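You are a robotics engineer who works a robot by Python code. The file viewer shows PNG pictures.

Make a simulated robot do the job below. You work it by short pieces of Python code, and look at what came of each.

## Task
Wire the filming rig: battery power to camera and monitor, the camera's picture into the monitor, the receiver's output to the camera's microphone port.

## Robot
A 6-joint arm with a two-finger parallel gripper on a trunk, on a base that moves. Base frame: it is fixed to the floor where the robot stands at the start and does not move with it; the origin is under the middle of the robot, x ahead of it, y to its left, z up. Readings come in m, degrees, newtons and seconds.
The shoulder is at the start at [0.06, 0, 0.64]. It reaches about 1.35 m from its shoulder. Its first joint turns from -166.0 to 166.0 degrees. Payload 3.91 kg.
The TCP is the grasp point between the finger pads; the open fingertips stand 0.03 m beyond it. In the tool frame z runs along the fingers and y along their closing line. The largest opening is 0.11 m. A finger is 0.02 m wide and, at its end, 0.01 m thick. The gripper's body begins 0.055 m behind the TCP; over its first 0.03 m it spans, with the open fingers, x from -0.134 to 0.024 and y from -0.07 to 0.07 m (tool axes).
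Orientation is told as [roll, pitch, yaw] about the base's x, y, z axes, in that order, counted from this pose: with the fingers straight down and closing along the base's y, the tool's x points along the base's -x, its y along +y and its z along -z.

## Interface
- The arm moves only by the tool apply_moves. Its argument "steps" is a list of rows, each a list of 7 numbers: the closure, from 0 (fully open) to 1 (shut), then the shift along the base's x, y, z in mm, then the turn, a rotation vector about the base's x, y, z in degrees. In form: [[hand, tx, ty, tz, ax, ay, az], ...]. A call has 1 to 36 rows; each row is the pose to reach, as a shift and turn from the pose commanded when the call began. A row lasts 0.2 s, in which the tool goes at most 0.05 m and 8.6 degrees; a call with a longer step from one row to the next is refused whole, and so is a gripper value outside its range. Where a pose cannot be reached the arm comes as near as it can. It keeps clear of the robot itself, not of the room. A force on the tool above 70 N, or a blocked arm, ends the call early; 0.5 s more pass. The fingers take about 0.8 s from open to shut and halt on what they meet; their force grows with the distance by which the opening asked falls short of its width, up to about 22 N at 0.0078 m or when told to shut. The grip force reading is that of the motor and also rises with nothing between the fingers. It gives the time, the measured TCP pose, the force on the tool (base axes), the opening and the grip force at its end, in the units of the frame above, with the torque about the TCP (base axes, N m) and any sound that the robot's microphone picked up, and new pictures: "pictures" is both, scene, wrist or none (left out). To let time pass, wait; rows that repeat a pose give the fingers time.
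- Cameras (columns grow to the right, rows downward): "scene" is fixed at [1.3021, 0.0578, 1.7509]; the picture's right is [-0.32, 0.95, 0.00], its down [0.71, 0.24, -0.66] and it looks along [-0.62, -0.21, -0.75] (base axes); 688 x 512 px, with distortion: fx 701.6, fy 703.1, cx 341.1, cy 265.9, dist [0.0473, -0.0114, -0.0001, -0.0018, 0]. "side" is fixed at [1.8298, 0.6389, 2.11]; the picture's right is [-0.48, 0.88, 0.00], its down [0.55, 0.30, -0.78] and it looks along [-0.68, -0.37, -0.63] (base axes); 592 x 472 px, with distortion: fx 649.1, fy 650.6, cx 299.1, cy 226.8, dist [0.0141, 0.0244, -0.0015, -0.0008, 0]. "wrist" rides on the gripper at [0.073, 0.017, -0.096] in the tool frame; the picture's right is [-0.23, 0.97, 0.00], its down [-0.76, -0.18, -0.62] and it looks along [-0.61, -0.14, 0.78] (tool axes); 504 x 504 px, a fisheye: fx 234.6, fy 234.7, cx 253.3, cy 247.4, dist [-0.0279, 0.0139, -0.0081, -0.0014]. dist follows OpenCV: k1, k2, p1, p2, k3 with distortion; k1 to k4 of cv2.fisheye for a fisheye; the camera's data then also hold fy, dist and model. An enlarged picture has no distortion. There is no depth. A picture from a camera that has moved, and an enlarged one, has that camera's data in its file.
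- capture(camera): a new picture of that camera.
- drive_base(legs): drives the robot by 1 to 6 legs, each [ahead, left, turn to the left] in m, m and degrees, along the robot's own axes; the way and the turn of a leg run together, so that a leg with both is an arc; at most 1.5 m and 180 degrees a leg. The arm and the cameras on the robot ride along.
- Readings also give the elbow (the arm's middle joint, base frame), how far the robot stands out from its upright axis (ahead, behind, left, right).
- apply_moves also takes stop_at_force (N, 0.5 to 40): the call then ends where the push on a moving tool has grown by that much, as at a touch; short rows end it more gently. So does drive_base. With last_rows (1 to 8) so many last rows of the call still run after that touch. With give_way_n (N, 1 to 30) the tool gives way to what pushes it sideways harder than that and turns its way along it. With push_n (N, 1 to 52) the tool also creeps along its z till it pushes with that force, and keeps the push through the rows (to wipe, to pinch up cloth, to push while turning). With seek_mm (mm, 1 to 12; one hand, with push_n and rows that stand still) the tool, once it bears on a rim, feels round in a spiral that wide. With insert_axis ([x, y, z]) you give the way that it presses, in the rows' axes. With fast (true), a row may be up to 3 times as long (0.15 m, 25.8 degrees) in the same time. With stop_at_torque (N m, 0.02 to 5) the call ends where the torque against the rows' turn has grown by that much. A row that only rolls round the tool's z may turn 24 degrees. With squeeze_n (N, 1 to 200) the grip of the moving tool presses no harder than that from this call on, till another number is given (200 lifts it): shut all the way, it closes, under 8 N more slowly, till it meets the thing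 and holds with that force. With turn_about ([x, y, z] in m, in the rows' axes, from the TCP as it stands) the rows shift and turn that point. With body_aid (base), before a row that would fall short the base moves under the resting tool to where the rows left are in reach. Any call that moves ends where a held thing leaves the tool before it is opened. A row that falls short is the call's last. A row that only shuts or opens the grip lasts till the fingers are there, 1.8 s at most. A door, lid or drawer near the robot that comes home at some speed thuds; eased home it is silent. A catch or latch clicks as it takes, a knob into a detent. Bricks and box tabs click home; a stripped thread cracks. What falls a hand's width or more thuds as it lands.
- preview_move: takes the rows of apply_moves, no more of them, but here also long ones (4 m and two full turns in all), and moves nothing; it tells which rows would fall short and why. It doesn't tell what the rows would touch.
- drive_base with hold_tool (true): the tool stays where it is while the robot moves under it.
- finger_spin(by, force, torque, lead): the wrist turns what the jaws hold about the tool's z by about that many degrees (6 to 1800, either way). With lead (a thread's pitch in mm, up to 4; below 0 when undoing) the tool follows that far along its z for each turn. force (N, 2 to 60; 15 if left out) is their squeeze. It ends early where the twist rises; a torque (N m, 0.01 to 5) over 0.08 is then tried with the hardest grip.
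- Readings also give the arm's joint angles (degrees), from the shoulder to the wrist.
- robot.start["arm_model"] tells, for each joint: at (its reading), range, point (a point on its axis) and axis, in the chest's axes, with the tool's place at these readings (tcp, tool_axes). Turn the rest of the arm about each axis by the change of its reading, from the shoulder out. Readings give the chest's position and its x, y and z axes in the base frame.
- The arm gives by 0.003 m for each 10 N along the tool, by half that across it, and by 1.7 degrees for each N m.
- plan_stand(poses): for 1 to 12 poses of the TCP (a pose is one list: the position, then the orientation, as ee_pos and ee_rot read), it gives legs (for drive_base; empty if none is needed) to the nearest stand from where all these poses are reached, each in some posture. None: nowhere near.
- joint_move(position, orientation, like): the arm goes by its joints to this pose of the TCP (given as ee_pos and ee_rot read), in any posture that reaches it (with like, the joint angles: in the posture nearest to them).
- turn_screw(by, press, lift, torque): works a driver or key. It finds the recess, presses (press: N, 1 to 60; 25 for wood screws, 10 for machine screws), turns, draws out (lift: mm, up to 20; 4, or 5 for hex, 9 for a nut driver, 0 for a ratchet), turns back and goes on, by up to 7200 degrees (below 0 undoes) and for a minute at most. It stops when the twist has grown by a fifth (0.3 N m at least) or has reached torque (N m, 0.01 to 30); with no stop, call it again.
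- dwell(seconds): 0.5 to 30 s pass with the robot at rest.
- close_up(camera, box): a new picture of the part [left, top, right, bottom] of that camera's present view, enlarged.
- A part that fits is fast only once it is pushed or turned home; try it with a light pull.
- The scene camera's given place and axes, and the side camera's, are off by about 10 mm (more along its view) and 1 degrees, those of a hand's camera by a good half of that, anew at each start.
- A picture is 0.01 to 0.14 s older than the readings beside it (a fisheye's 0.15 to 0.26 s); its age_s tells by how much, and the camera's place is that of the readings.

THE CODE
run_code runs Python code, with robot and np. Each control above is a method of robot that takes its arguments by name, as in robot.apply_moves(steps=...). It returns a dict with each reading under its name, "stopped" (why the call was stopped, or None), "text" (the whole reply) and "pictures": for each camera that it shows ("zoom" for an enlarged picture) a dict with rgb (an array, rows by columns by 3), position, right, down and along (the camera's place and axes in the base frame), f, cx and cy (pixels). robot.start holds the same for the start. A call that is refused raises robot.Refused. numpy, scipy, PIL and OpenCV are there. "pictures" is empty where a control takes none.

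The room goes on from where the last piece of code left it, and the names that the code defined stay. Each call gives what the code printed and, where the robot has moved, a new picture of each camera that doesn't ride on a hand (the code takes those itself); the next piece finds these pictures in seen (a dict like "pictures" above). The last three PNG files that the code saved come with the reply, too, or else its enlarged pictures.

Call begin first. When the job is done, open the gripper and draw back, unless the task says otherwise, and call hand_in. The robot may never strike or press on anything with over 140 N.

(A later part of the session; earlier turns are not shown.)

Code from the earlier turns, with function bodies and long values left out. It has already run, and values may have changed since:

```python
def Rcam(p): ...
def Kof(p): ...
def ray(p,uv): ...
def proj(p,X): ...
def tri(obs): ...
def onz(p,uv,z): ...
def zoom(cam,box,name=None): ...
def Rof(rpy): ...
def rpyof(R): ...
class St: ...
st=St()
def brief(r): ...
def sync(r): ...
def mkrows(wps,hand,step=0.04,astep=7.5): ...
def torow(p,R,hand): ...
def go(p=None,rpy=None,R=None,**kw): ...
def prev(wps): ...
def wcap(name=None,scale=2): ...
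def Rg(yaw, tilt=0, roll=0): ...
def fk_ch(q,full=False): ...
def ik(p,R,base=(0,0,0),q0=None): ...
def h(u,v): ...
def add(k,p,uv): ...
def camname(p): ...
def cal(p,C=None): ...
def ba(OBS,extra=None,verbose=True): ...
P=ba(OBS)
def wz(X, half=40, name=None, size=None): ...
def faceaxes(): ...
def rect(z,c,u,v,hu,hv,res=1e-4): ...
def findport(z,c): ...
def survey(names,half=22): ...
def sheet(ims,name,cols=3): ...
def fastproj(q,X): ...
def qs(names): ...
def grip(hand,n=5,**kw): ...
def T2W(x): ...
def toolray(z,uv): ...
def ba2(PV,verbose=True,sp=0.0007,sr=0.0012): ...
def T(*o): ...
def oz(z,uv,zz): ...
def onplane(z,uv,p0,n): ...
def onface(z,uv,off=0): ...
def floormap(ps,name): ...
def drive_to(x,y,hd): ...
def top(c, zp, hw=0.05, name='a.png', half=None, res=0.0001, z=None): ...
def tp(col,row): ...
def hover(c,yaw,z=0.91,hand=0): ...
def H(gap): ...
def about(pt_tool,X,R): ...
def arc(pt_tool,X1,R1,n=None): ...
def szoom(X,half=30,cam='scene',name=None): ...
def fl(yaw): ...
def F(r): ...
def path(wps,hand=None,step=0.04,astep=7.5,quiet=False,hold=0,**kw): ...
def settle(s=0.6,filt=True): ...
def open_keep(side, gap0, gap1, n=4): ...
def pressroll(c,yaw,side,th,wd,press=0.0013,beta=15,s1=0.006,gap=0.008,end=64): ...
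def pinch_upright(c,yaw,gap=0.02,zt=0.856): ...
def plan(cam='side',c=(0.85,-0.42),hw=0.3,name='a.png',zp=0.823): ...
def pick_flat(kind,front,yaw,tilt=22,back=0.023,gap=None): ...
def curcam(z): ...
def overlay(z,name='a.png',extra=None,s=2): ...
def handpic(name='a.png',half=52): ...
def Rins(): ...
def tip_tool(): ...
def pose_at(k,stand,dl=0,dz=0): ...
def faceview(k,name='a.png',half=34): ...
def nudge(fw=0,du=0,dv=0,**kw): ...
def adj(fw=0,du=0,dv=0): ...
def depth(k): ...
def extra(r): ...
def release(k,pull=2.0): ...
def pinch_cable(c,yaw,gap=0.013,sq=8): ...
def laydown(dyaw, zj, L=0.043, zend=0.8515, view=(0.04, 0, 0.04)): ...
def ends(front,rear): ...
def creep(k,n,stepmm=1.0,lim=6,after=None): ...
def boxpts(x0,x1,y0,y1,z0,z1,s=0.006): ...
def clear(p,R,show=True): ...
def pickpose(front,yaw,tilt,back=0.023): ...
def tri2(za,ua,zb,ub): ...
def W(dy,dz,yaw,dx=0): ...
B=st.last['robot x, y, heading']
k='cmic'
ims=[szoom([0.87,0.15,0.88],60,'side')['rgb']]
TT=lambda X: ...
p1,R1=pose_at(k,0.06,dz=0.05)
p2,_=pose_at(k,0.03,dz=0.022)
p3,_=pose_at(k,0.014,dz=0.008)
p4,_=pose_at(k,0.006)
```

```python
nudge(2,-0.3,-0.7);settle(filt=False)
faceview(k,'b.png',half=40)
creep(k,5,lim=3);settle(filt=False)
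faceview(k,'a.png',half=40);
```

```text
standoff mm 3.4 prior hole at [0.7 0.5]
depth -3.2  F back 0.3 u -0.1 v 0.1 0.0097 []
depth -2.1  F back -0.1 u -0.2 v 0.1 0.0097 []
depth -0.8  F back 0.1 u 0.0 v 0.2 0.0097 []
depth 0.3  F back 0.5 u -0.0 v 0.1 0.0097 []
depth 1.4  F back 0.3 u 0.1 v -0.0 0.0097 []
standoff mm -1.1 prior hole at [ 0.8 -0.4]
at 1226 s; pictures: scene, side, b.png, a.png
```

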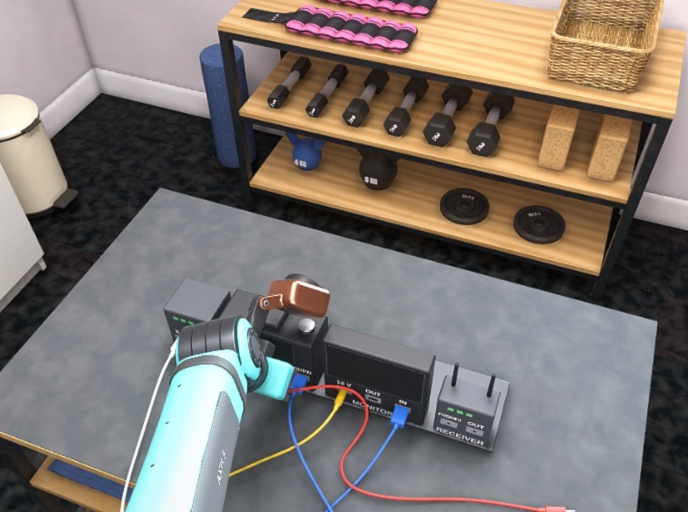

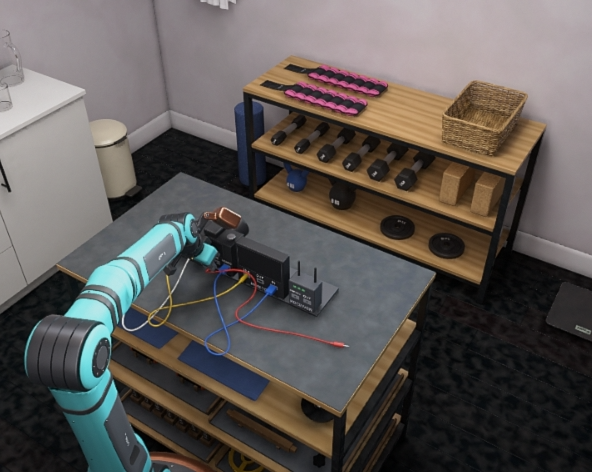

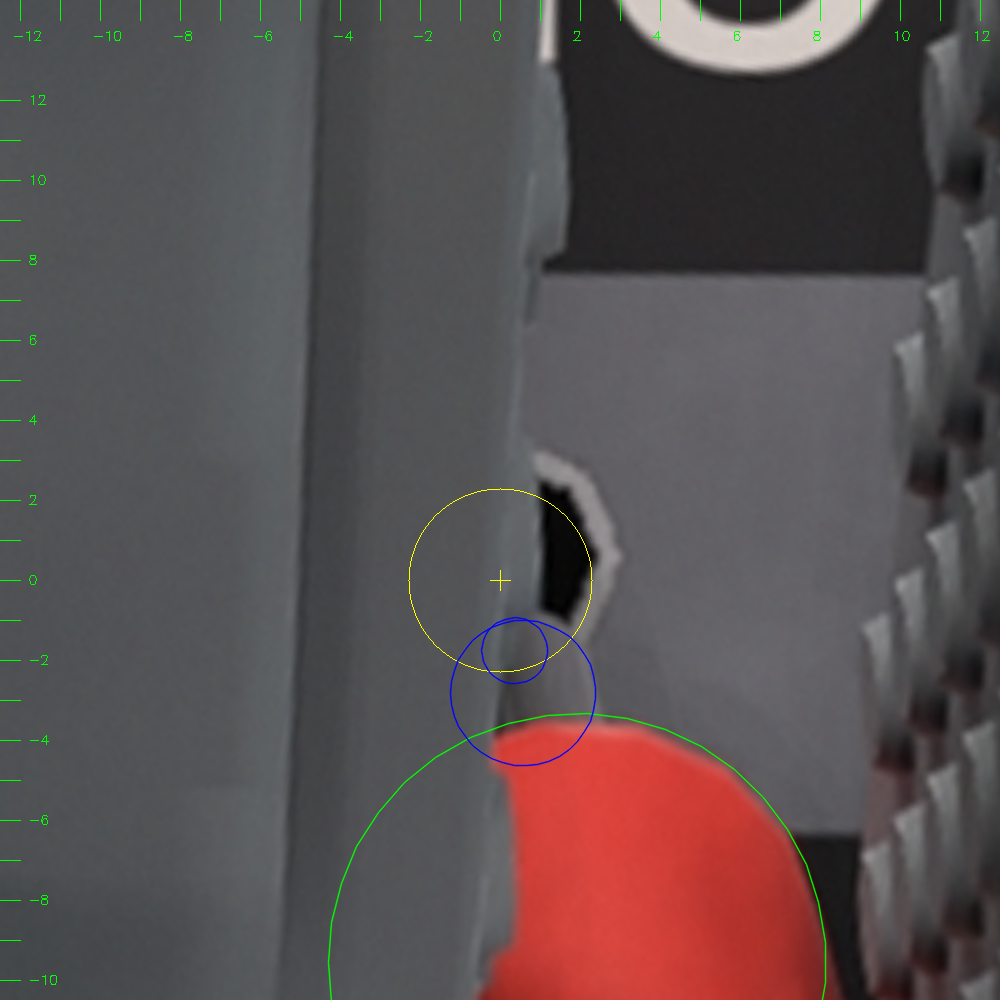

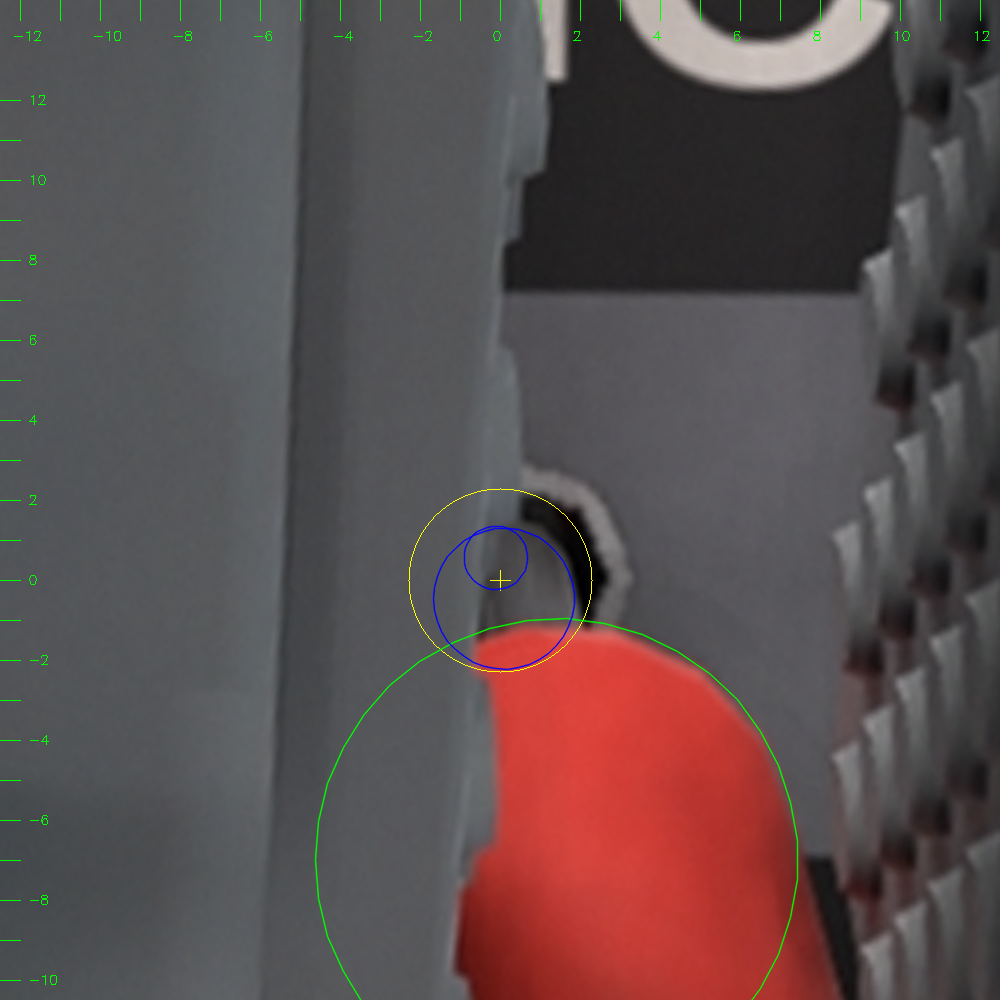

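```python
sn=creep(k,18,lim=18);print(sn)
faceview(k,'a.png',half=40);handpic('b.png',90);
```

```text
depth 1.8  F back 0.8 u -0.7 v 0.1 0.0097 []
depth 2.6  F back 1.6 u 0.4 v 0.2 0.0097 []
depth 3.0  F back 2.0 u 1.3 v 0.6 0.0097 []
depth 3.9  F back 3.7 u 0.7 v 0.9 0.0097 []
depth 5.3  F back 3.2 u 1.8 v 0.5 0.0097 []
depth 6.5  F back 3.0 u 2.5 v 0.2 0.0097 []
depth 7.2  F back 3.5 u 0.9 v 0.2 0.0097 []
depth 7.6  F back 5.1 u 2.7 v 0.2 0.0097 []
depth 7.2  F back 5.8 u 2.8 v 0.0 0.0097 []
depth 7.4  F back 7.2 u 0.5 v -0.2 0.0097 []
depth 10.1  F back 9.1 u 1.0 v -0.9 0.0097 []
depth 10.5  F back 10.6 u 1.0 v -0.7 0.0097 []
depth 11.8  F back 9.6 u 1.6 v -0.7 0.0097 []
depth 12.0  F back 8.5 u 3.2 v -1.3 0.0097 []
depth 13.6  F back 8.8 u 3.7 v 0.8 0.0097 ['heard: snap']
depth 14.9  F back 9.3 u 2.4 v 0.8 0.0097 []
depth 15.1  F back 10.1 u 3.9 v 1.2 0.0097 []
depth 14.5  F back 15.0 u 3.7 v 0.1 0.0097 []
True
standoff mm -16.9 prior hole at [-0.1 -0.3]
at 1242 s; pictures: scene, side, a.png, b.png
```

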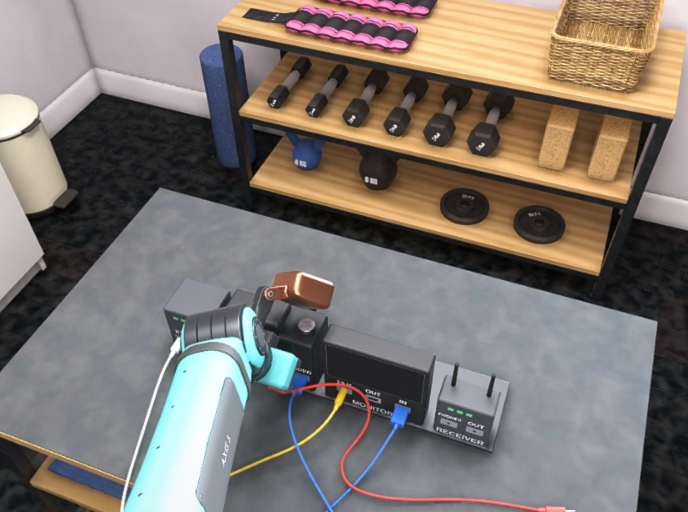

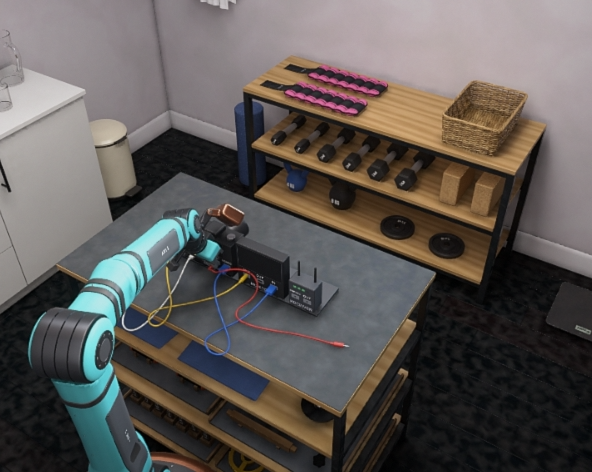

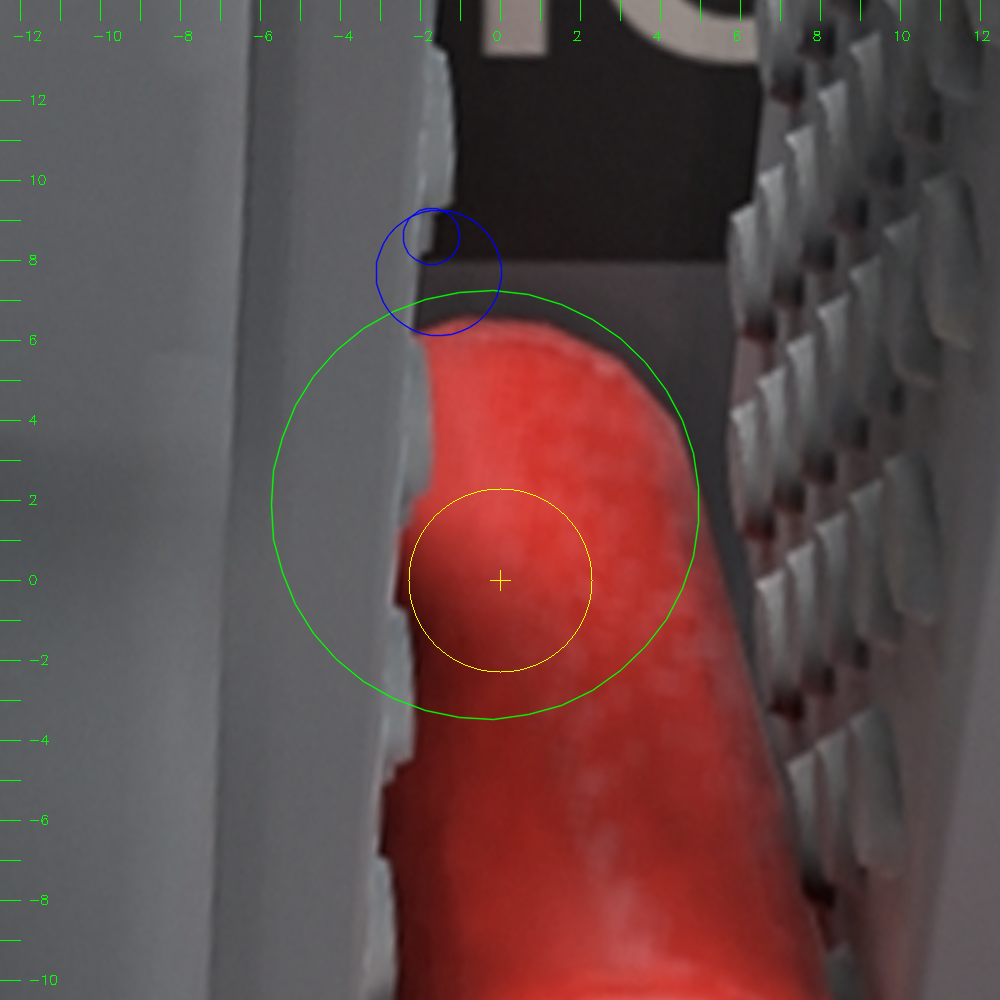

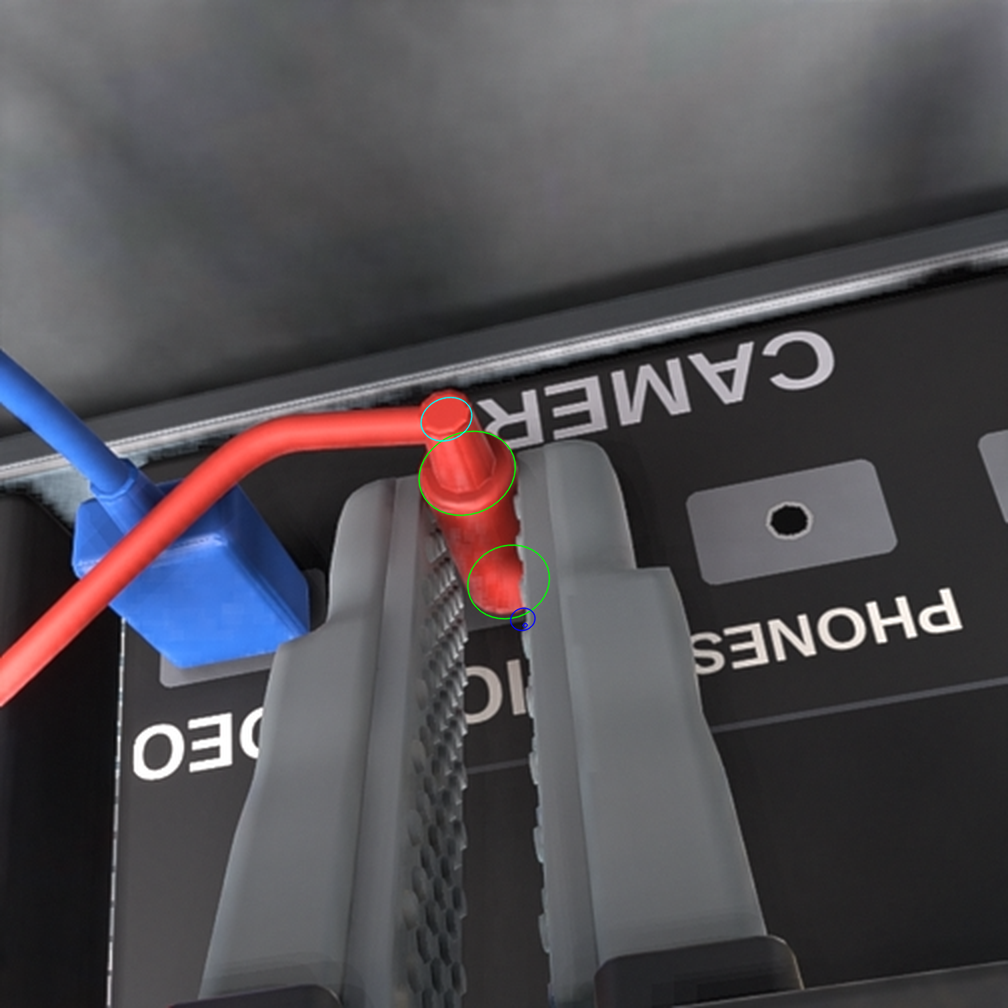

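```python
release(k)
go(st.p+[0.01,0,0.10],quiet=True)
go([0.87,0.0,1.06],R=Rg(165,0),hand=0,quiet=True)
go([0.83,0.17,1.02],R=Rg(130,0),quiet=True);settle()
top((0.85,0.13),0.8255,0.14,'a.png',res=3e-4);szoom(P['cvid'],40,'scene','b.png');
```

```text
depth 14.6  F back 11.7 u 3.9 v -1.1 []
depth 14.6  F back 10.9 u 3.9 v -1.0 []
depth 14.5  F back 7.9 u 3.0 v -1.2 []
depth 14.5  F back 3.8 u 2.0 v -1.6 []
depth 14.5  F back 0.4 u 0.4 v -0.6 []
depth 14.6  F back -4.8 u 1.3 v 0.7 []
[-0.24  0.    0.03] []
[]
at 1259 s; pictures: scene, side, a.png, b.png
```

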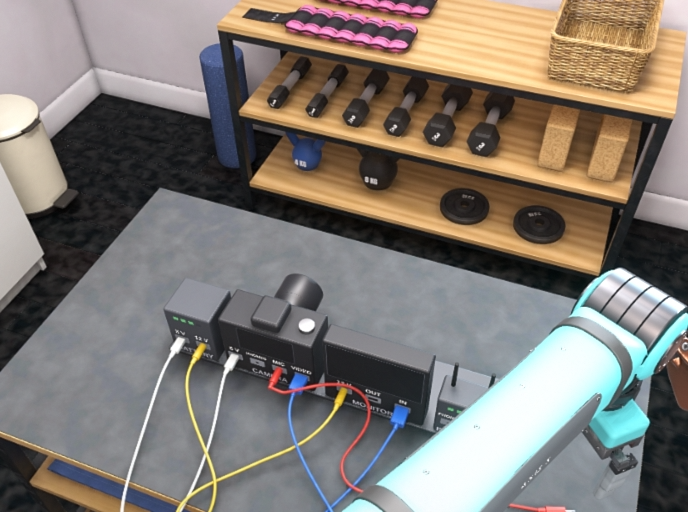

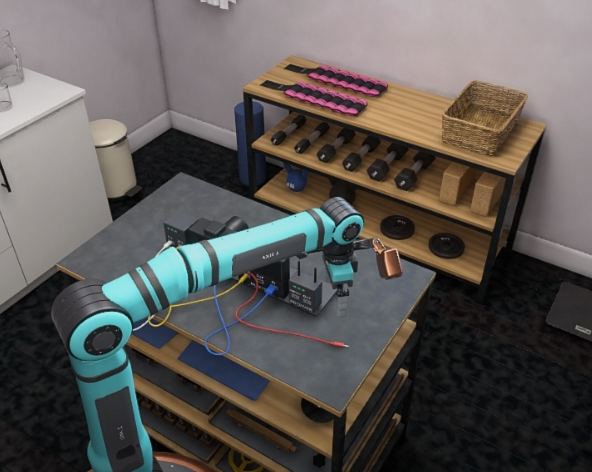

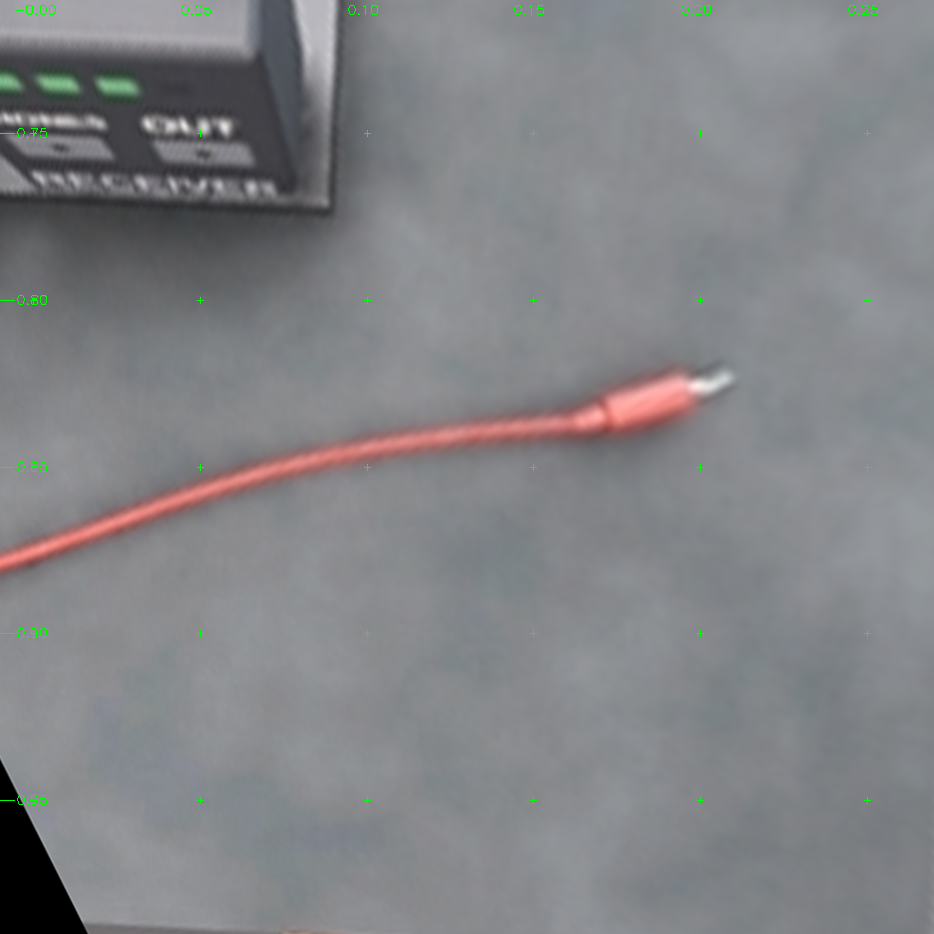

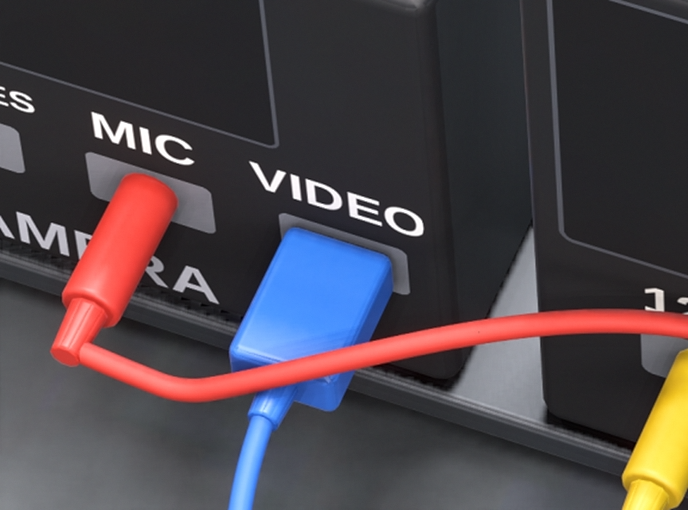

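```python
hover((0.830,0.186),108,0.91)
top((0.830,0.186),0.8255,0.04,'a.png')
for t in (22,25,27):
    pp=pickpose((0.826,0.198),108,t,0.022);clear(*pp);print(ik(*pp,B))
```

```text
[(25.6, 'bar', 'rec'), (49.9, 'bar', 'ant2'), (57.6, 'cam', 'rec')]
(array([ 21.3,  -5.2, 120.6, -21.2,  51.6,  59.9]), 0.0)
[(22.6, 'bar', 'rec'), (49.2, 'bar', 'ant2'), (59.2, 'cam', 'rec')]
(array([ 20.3,  -5.7, 121.7, -24.9,  50.1,  63.3]), 0.0)
[(21.4, 'bar', 'rec'), (49.1, 'bar', 'ant2'), (58.8, 'wrist', 'rec')]
(array([ 19.6,  -6.1, 122.4, -27.6,  49.2,  65.7]), 0.0)
at 1261 s; pictures: scene, side, a.png
```

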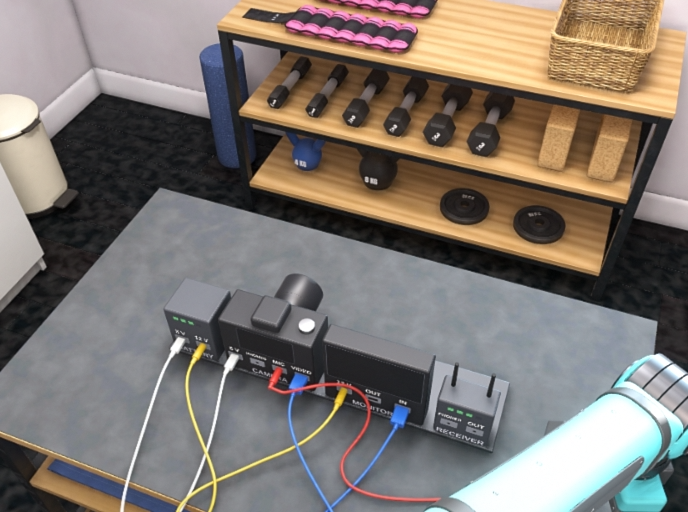

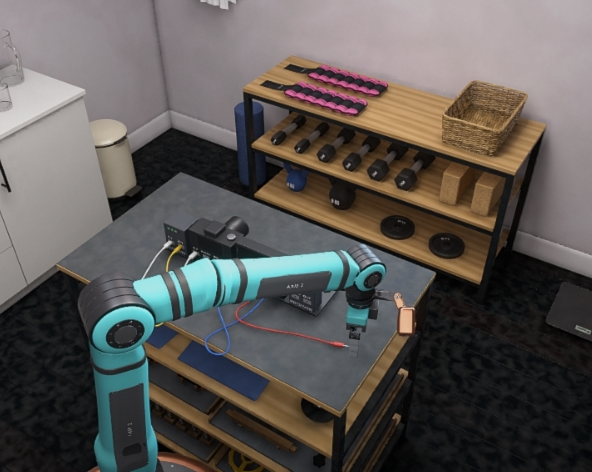

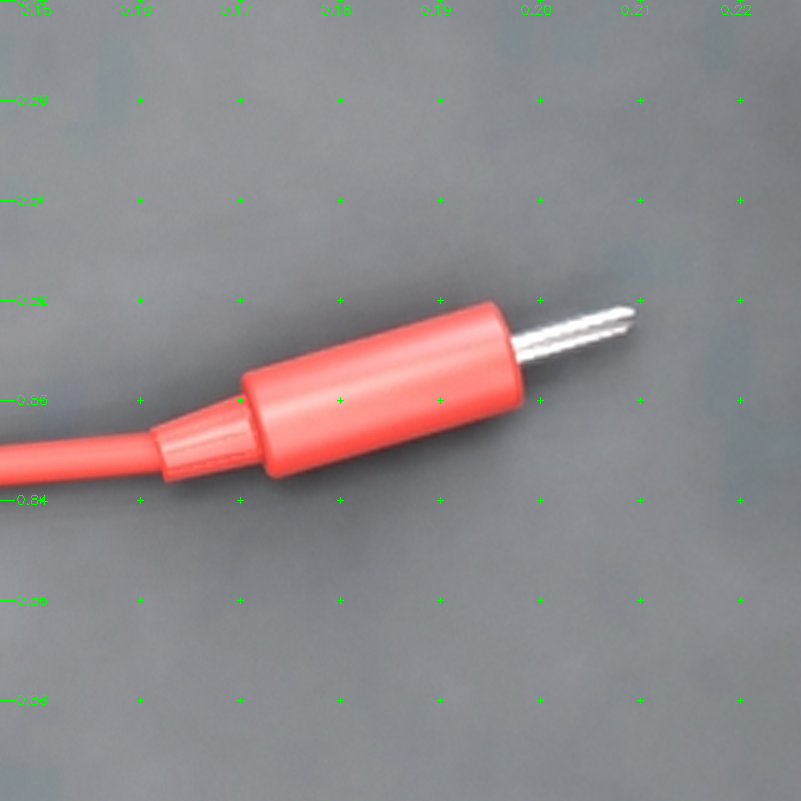

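```python
a,y=ends((511,353),(256,427))
go(st.p+[0,0,0.01],hand=H(0.021),quiet=True)
pick_flat('jack',a,y,26,back=0.022,gap=0.021)
go(st.p+[0.005,0.003,0.03],step=0.01,quiet=True);settle()
adj(0.1,-0.2,0.1);handpic()
for s in (0.006,-0.0135): clear(*pose_at('rout',s))
print(ik(*pose_at('rout',0),B))
```

```text
[0.8253 0.1971 0.8255] 106.18252141520524 0.026552024404930017
pos [0.8331 0.1718 0.8516] rot [0.0, -25.9, 106.2] F [-0.8, 0.3, 0.9] T [0.03, 0.08, -0.04] gap 0.0207 ff 0.3 J [19.4, -6.0, 0.0, 121.8, -26.6, 50.8, 66.9] stop: stopped in row 12: the force on the tool changed by as much as was asked; the commanded pose now lies on the row's line, as far along as the tool got
   > joints allow a turn about the tool's z of: [100.0, -240.0]
   > stopped in row 12: the force on the tool changed by as much as was asked; the commanded pose now lies on the row's line, as far along as the tool got
touch dz 0.0002524671431343162 [-0.72  0.57  0.87]
gap 0.0096 22.2 [-0.27  0.04 -0.2 ]
[(15.7, 'copper', 'ant2'), (27.2, 'copper', 'ant1'), (48.0, 'bar', 'mon')]
[(10.5, 'copper', 'ant2'), (24.6, 'copper', 'ant1'), (28.6, 'bar', 'mon')]
(array([ 18. , -11.7, 122.8,  10.9,  44.7, -24.2]), 0.0)
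at 1275 s; pictures: scene, side, a.png
```

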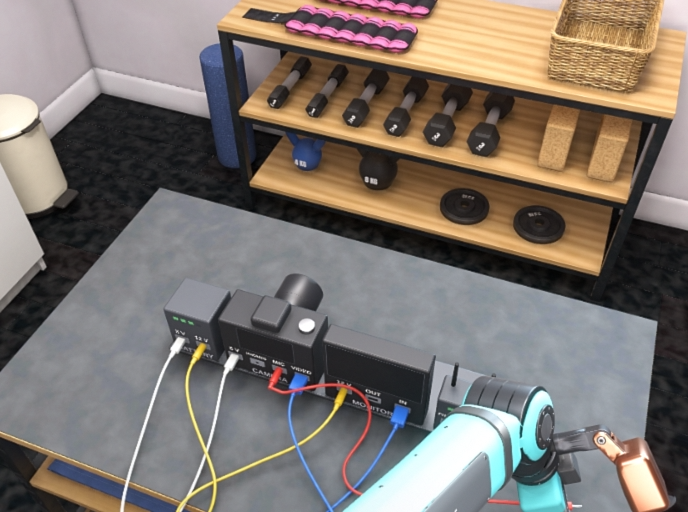

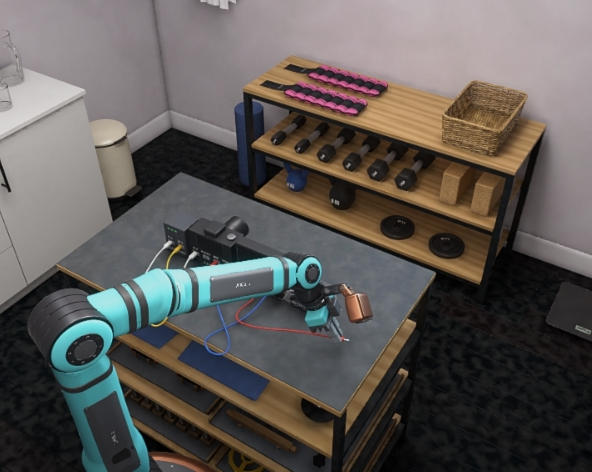

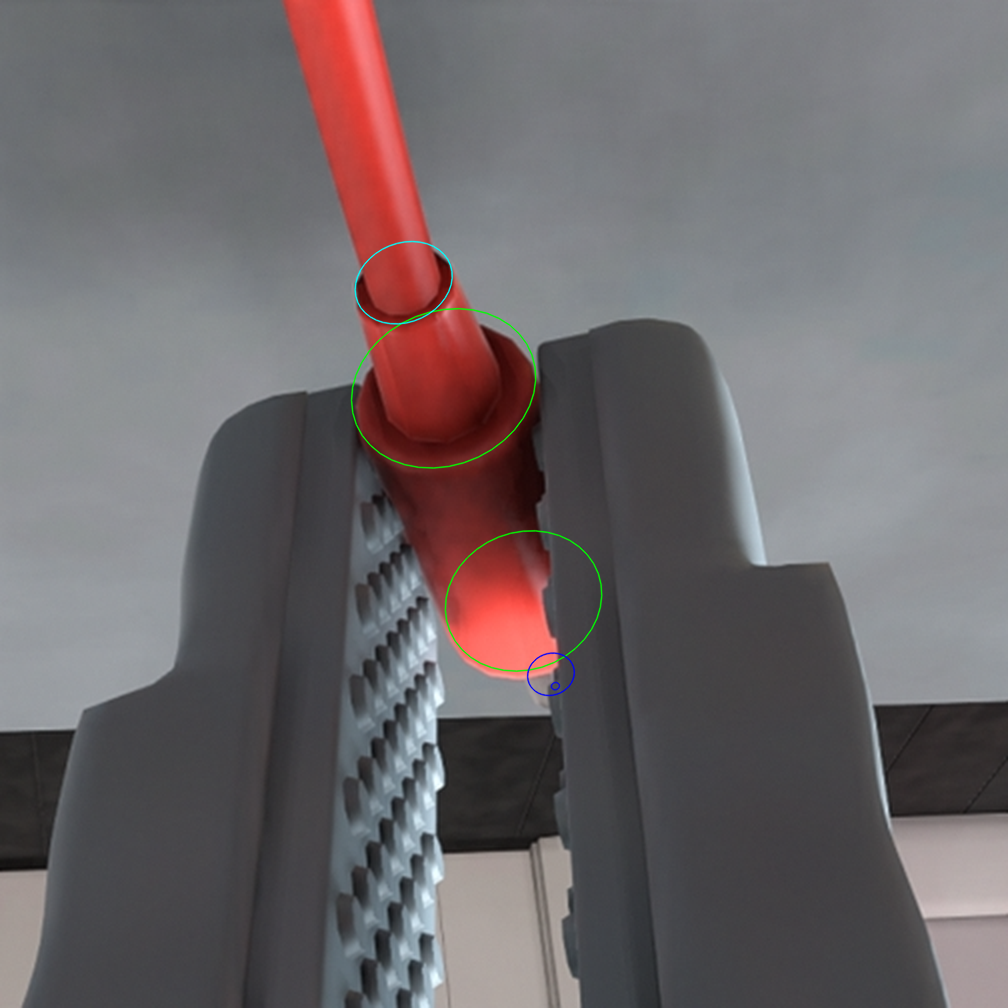

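```python
adj(0.3,-0.1,0.7)
k='rout';R1=Rins()
tipw=T2W(tip_tool())
path(arc(tip_tool(),[0.88,0.21,0.93],st.R),step=0.012,quiet=True)
wps=arc(tip_tool(),[0.89,0.17,0.95],R1);print(min(clear(p,R,False) for p,R in wps))
path(wps,step=0.015,astep=5,quiet=True);settle();print(F(st.last))
szoom([0.85,-0.07,0.85],90,'side','c.png')
p1,R1=pose_at(k,0.07,dz=0.03);p2,_=pose_at(k,0.03,dz=0.012);p3,_=pose_at(k,0.014,dz=0.002);p4,_=pose_at(k,0.006)
path([(about(tip_tool(),[0.89,0.09,0.92],R1),R1),(p1,R1)],step=0.012,quiet=True)
path([(p2,R1),(p3,R1)],step=0.008,quiet=True,stop_at_force=4);settle()
go(p4,step=0.003,quiet=True,stop_at_force=3);settle();settle()
faceview(k,'a.png',half=40);handpic('b.png',90);print(F(st.last),st.last['joint angles'])
```

```text
113.1
[-0.23 -0.11 -0.04]
standoff mm 6.4 prior hole at [-0.  -0.6]
[ 0.16  0.09 -0.29] [17.9, -12.6, 0.0, 123.5, 10.8, 44.5, -23.9]
at 1293 s; pictures: scene, side, c.png, a.png, b.png
```

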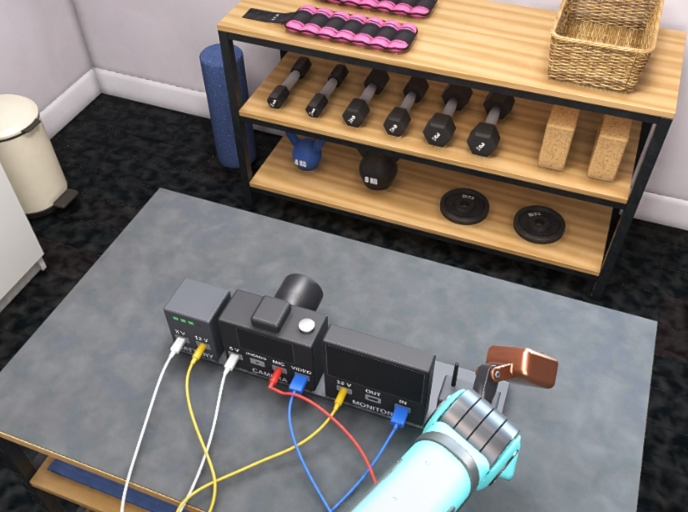

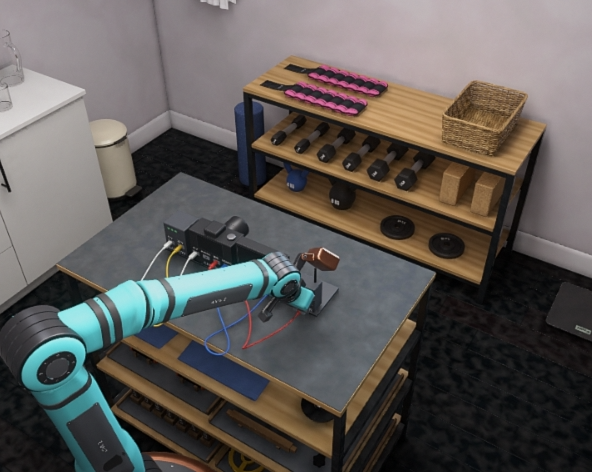

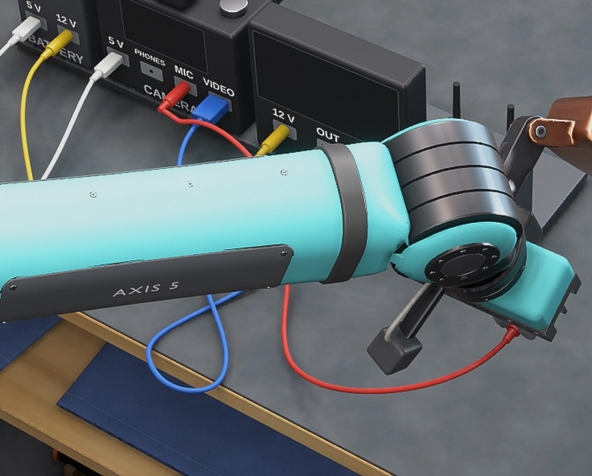

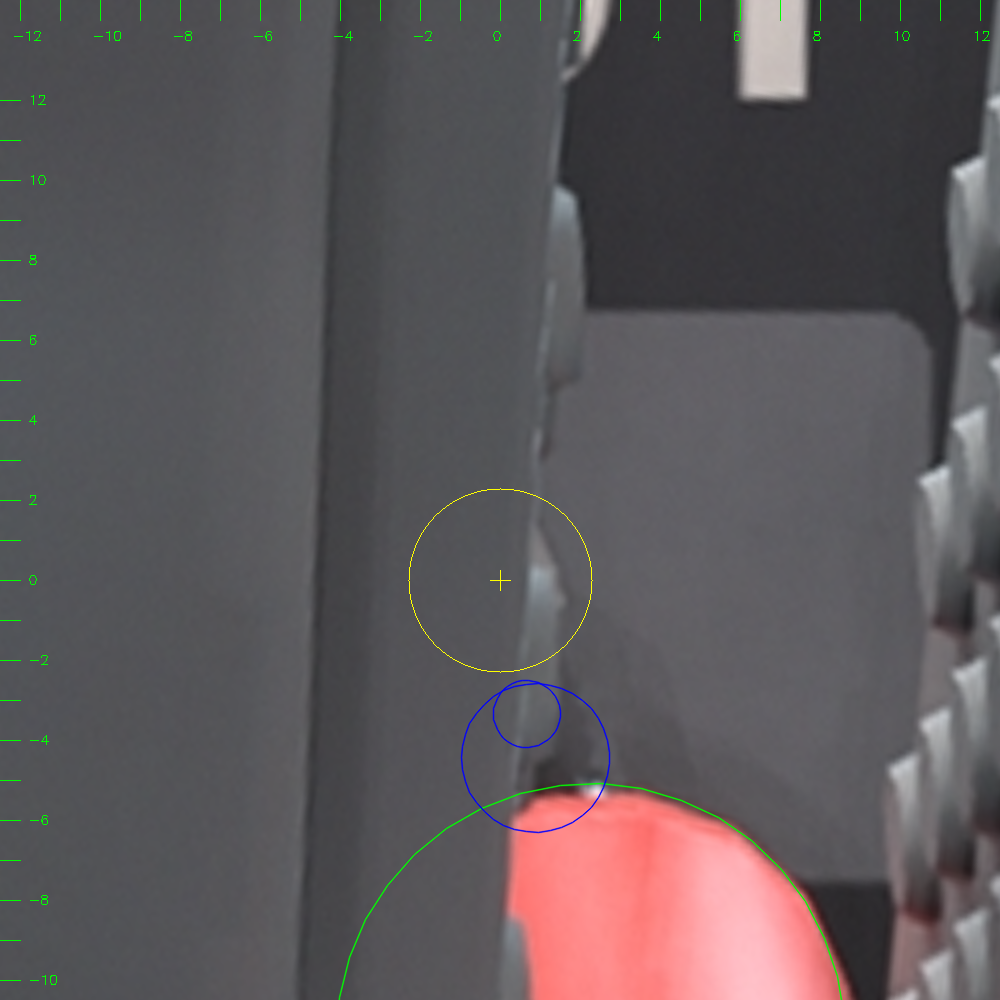

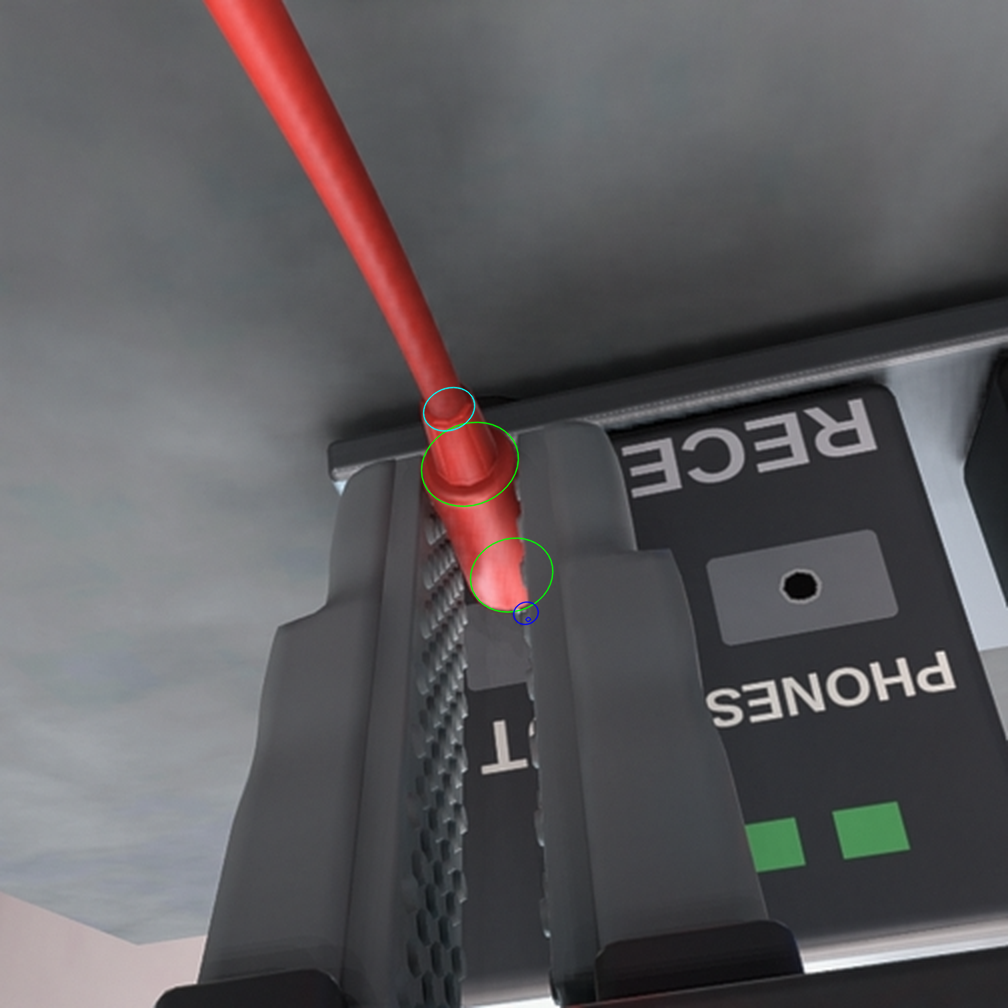

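```python
nudge(2,-1.3,-0.2);settle(filt=False)
faceview(k,'b.png',half=40)
creep(k,4,lim=3);settle(filt=False)
faceview(k,'a.png',half=40);
```

```text
standoff mm 4.0 prior hole at [1.6 0.1]
depth -3.8  F back -0.5 u 0.0 v -0.1 0.0096 []
depth -2.7  F back -0.1 u 0.2 v -0.3 0.0096 []
depth -1.9  F back -0.3 u 0.1 v -0.3 0.0096 []
depth -0.7  F back -0.6 u 0.1 v -0.0 0.0096 []
standoff mm 0.6 prior hole at [ 1.2 -0.3]
at 1299 s; pictures: scene, side, b.png, a.png
```

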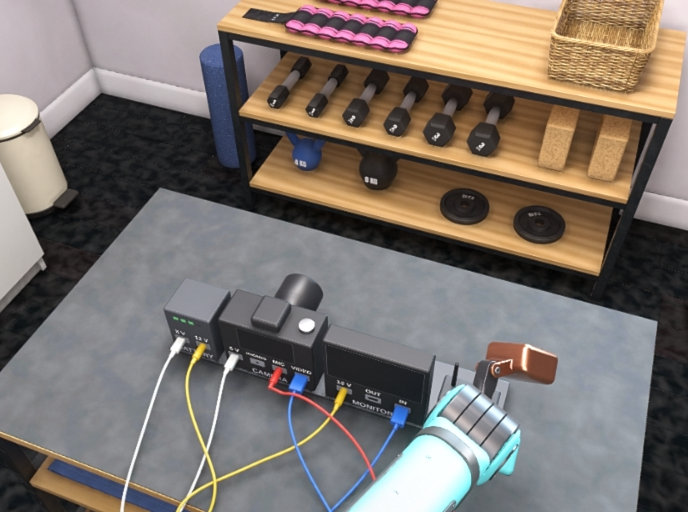

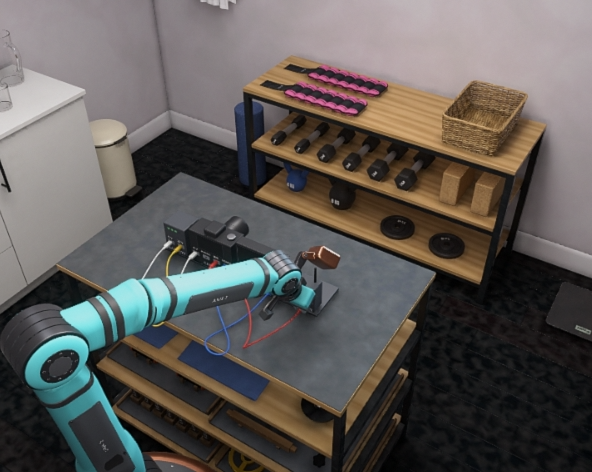

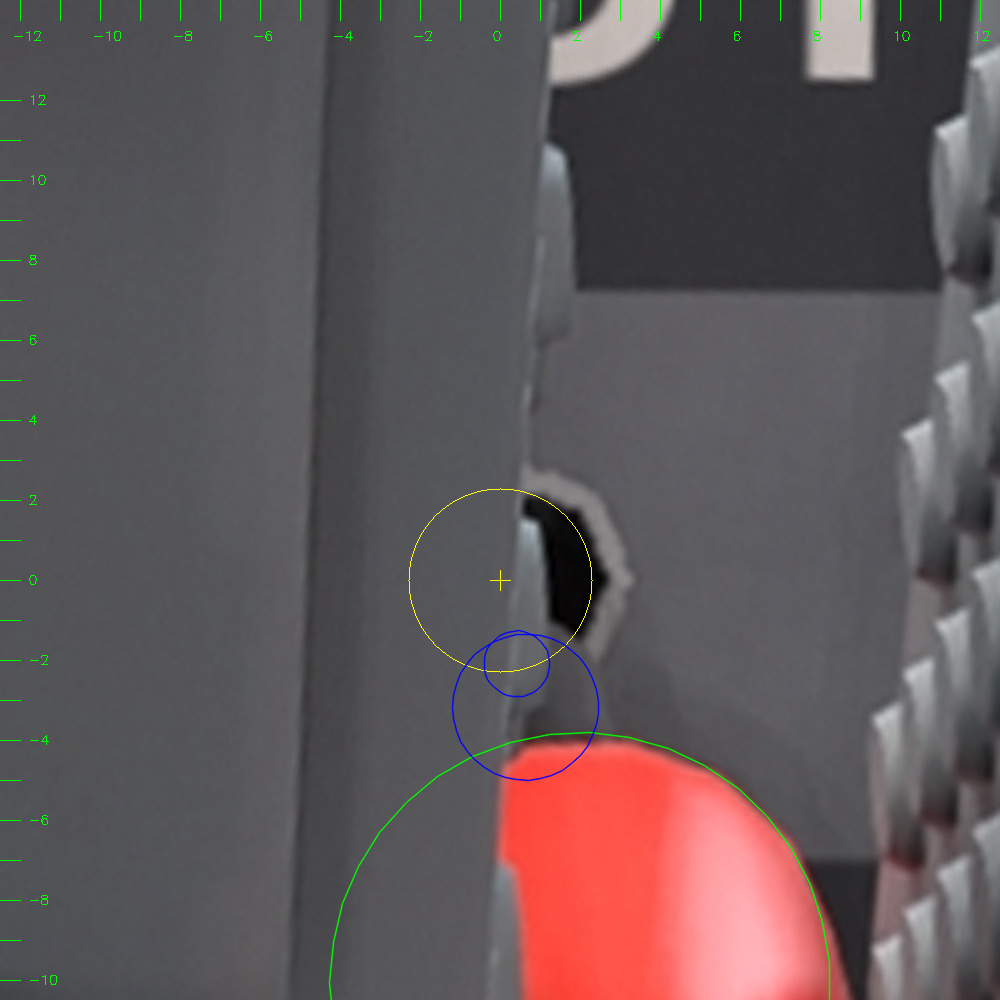

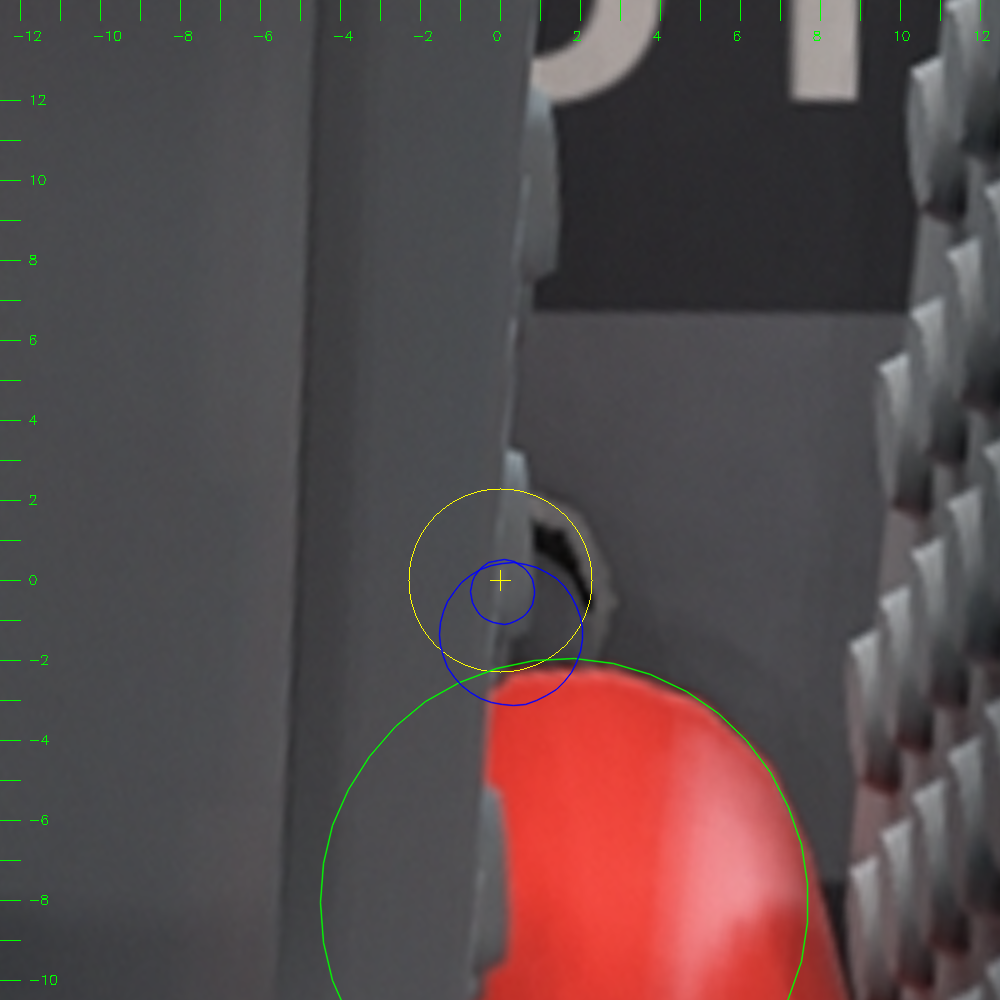

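```python
nudge(0.5,0,-0.3)
creep(k,4,lim=5)
sn=creep(k,18,lim=18) if np.linalg.norm(F(st.last))<5 else None;print(sn)
faceview(k,'a.png',half=40);handpic('b.png',90);
```

```text
depth 2.0  F back 0.1 u -0.4 v -0.1 0.0096 []
depth 2.1  F back 0.4 u -0.3 v 0.4 0.0096 []
depth 2.2  F back 1.5 u -0.7 v 0.1 0.0096 []
depth 3.4  F back 3.3 u -0.0 v 0.0 0.0096 []
depth 3.8  F back 3.7 u 0.3 v 0.1 0.0096 []
depth 6.5  F back 3.0 u 0.4 v -1.1 0.0096 []
depth 7.2  F back 4.2 u 0.3 v 0.3 0.0096 []
depth 7.6  F back 5.7 u 0.2 v 0.7 0.0096 []
depth 7.5  F back 6.7 u 0.5 v 1.3 0.0096 []
depth 8.2  F back 8.9 u 1.3 v 1.1 0.0096 []
depth 8.1  F back 9.8 u 1.2 v 1.3 0.0096 []
depth 11.5  F back 10.7 u 2.0 v 0.8 0.0096 []
depth 11.9  F back 9.4 u 1.6 v 1.3 0.0096 []
depth 11.8  F back 9.3 u 2.4 v 1.8 0.0096 ['heard: snap']
depth 12.2  F back 9.4 u 1.0 v 1.6 0.0096 []
depth 13.6  F back 10.1 u 2.2 v 1.5 0.0096 []
depth 13.8  F back 13.9 u 2.2 v 1.0 0.0096 []
True
standoff mm -15.7 prior hole at [1.5 0.4]
at 1315 s; pictures: scene, side, a.png, b.png
```

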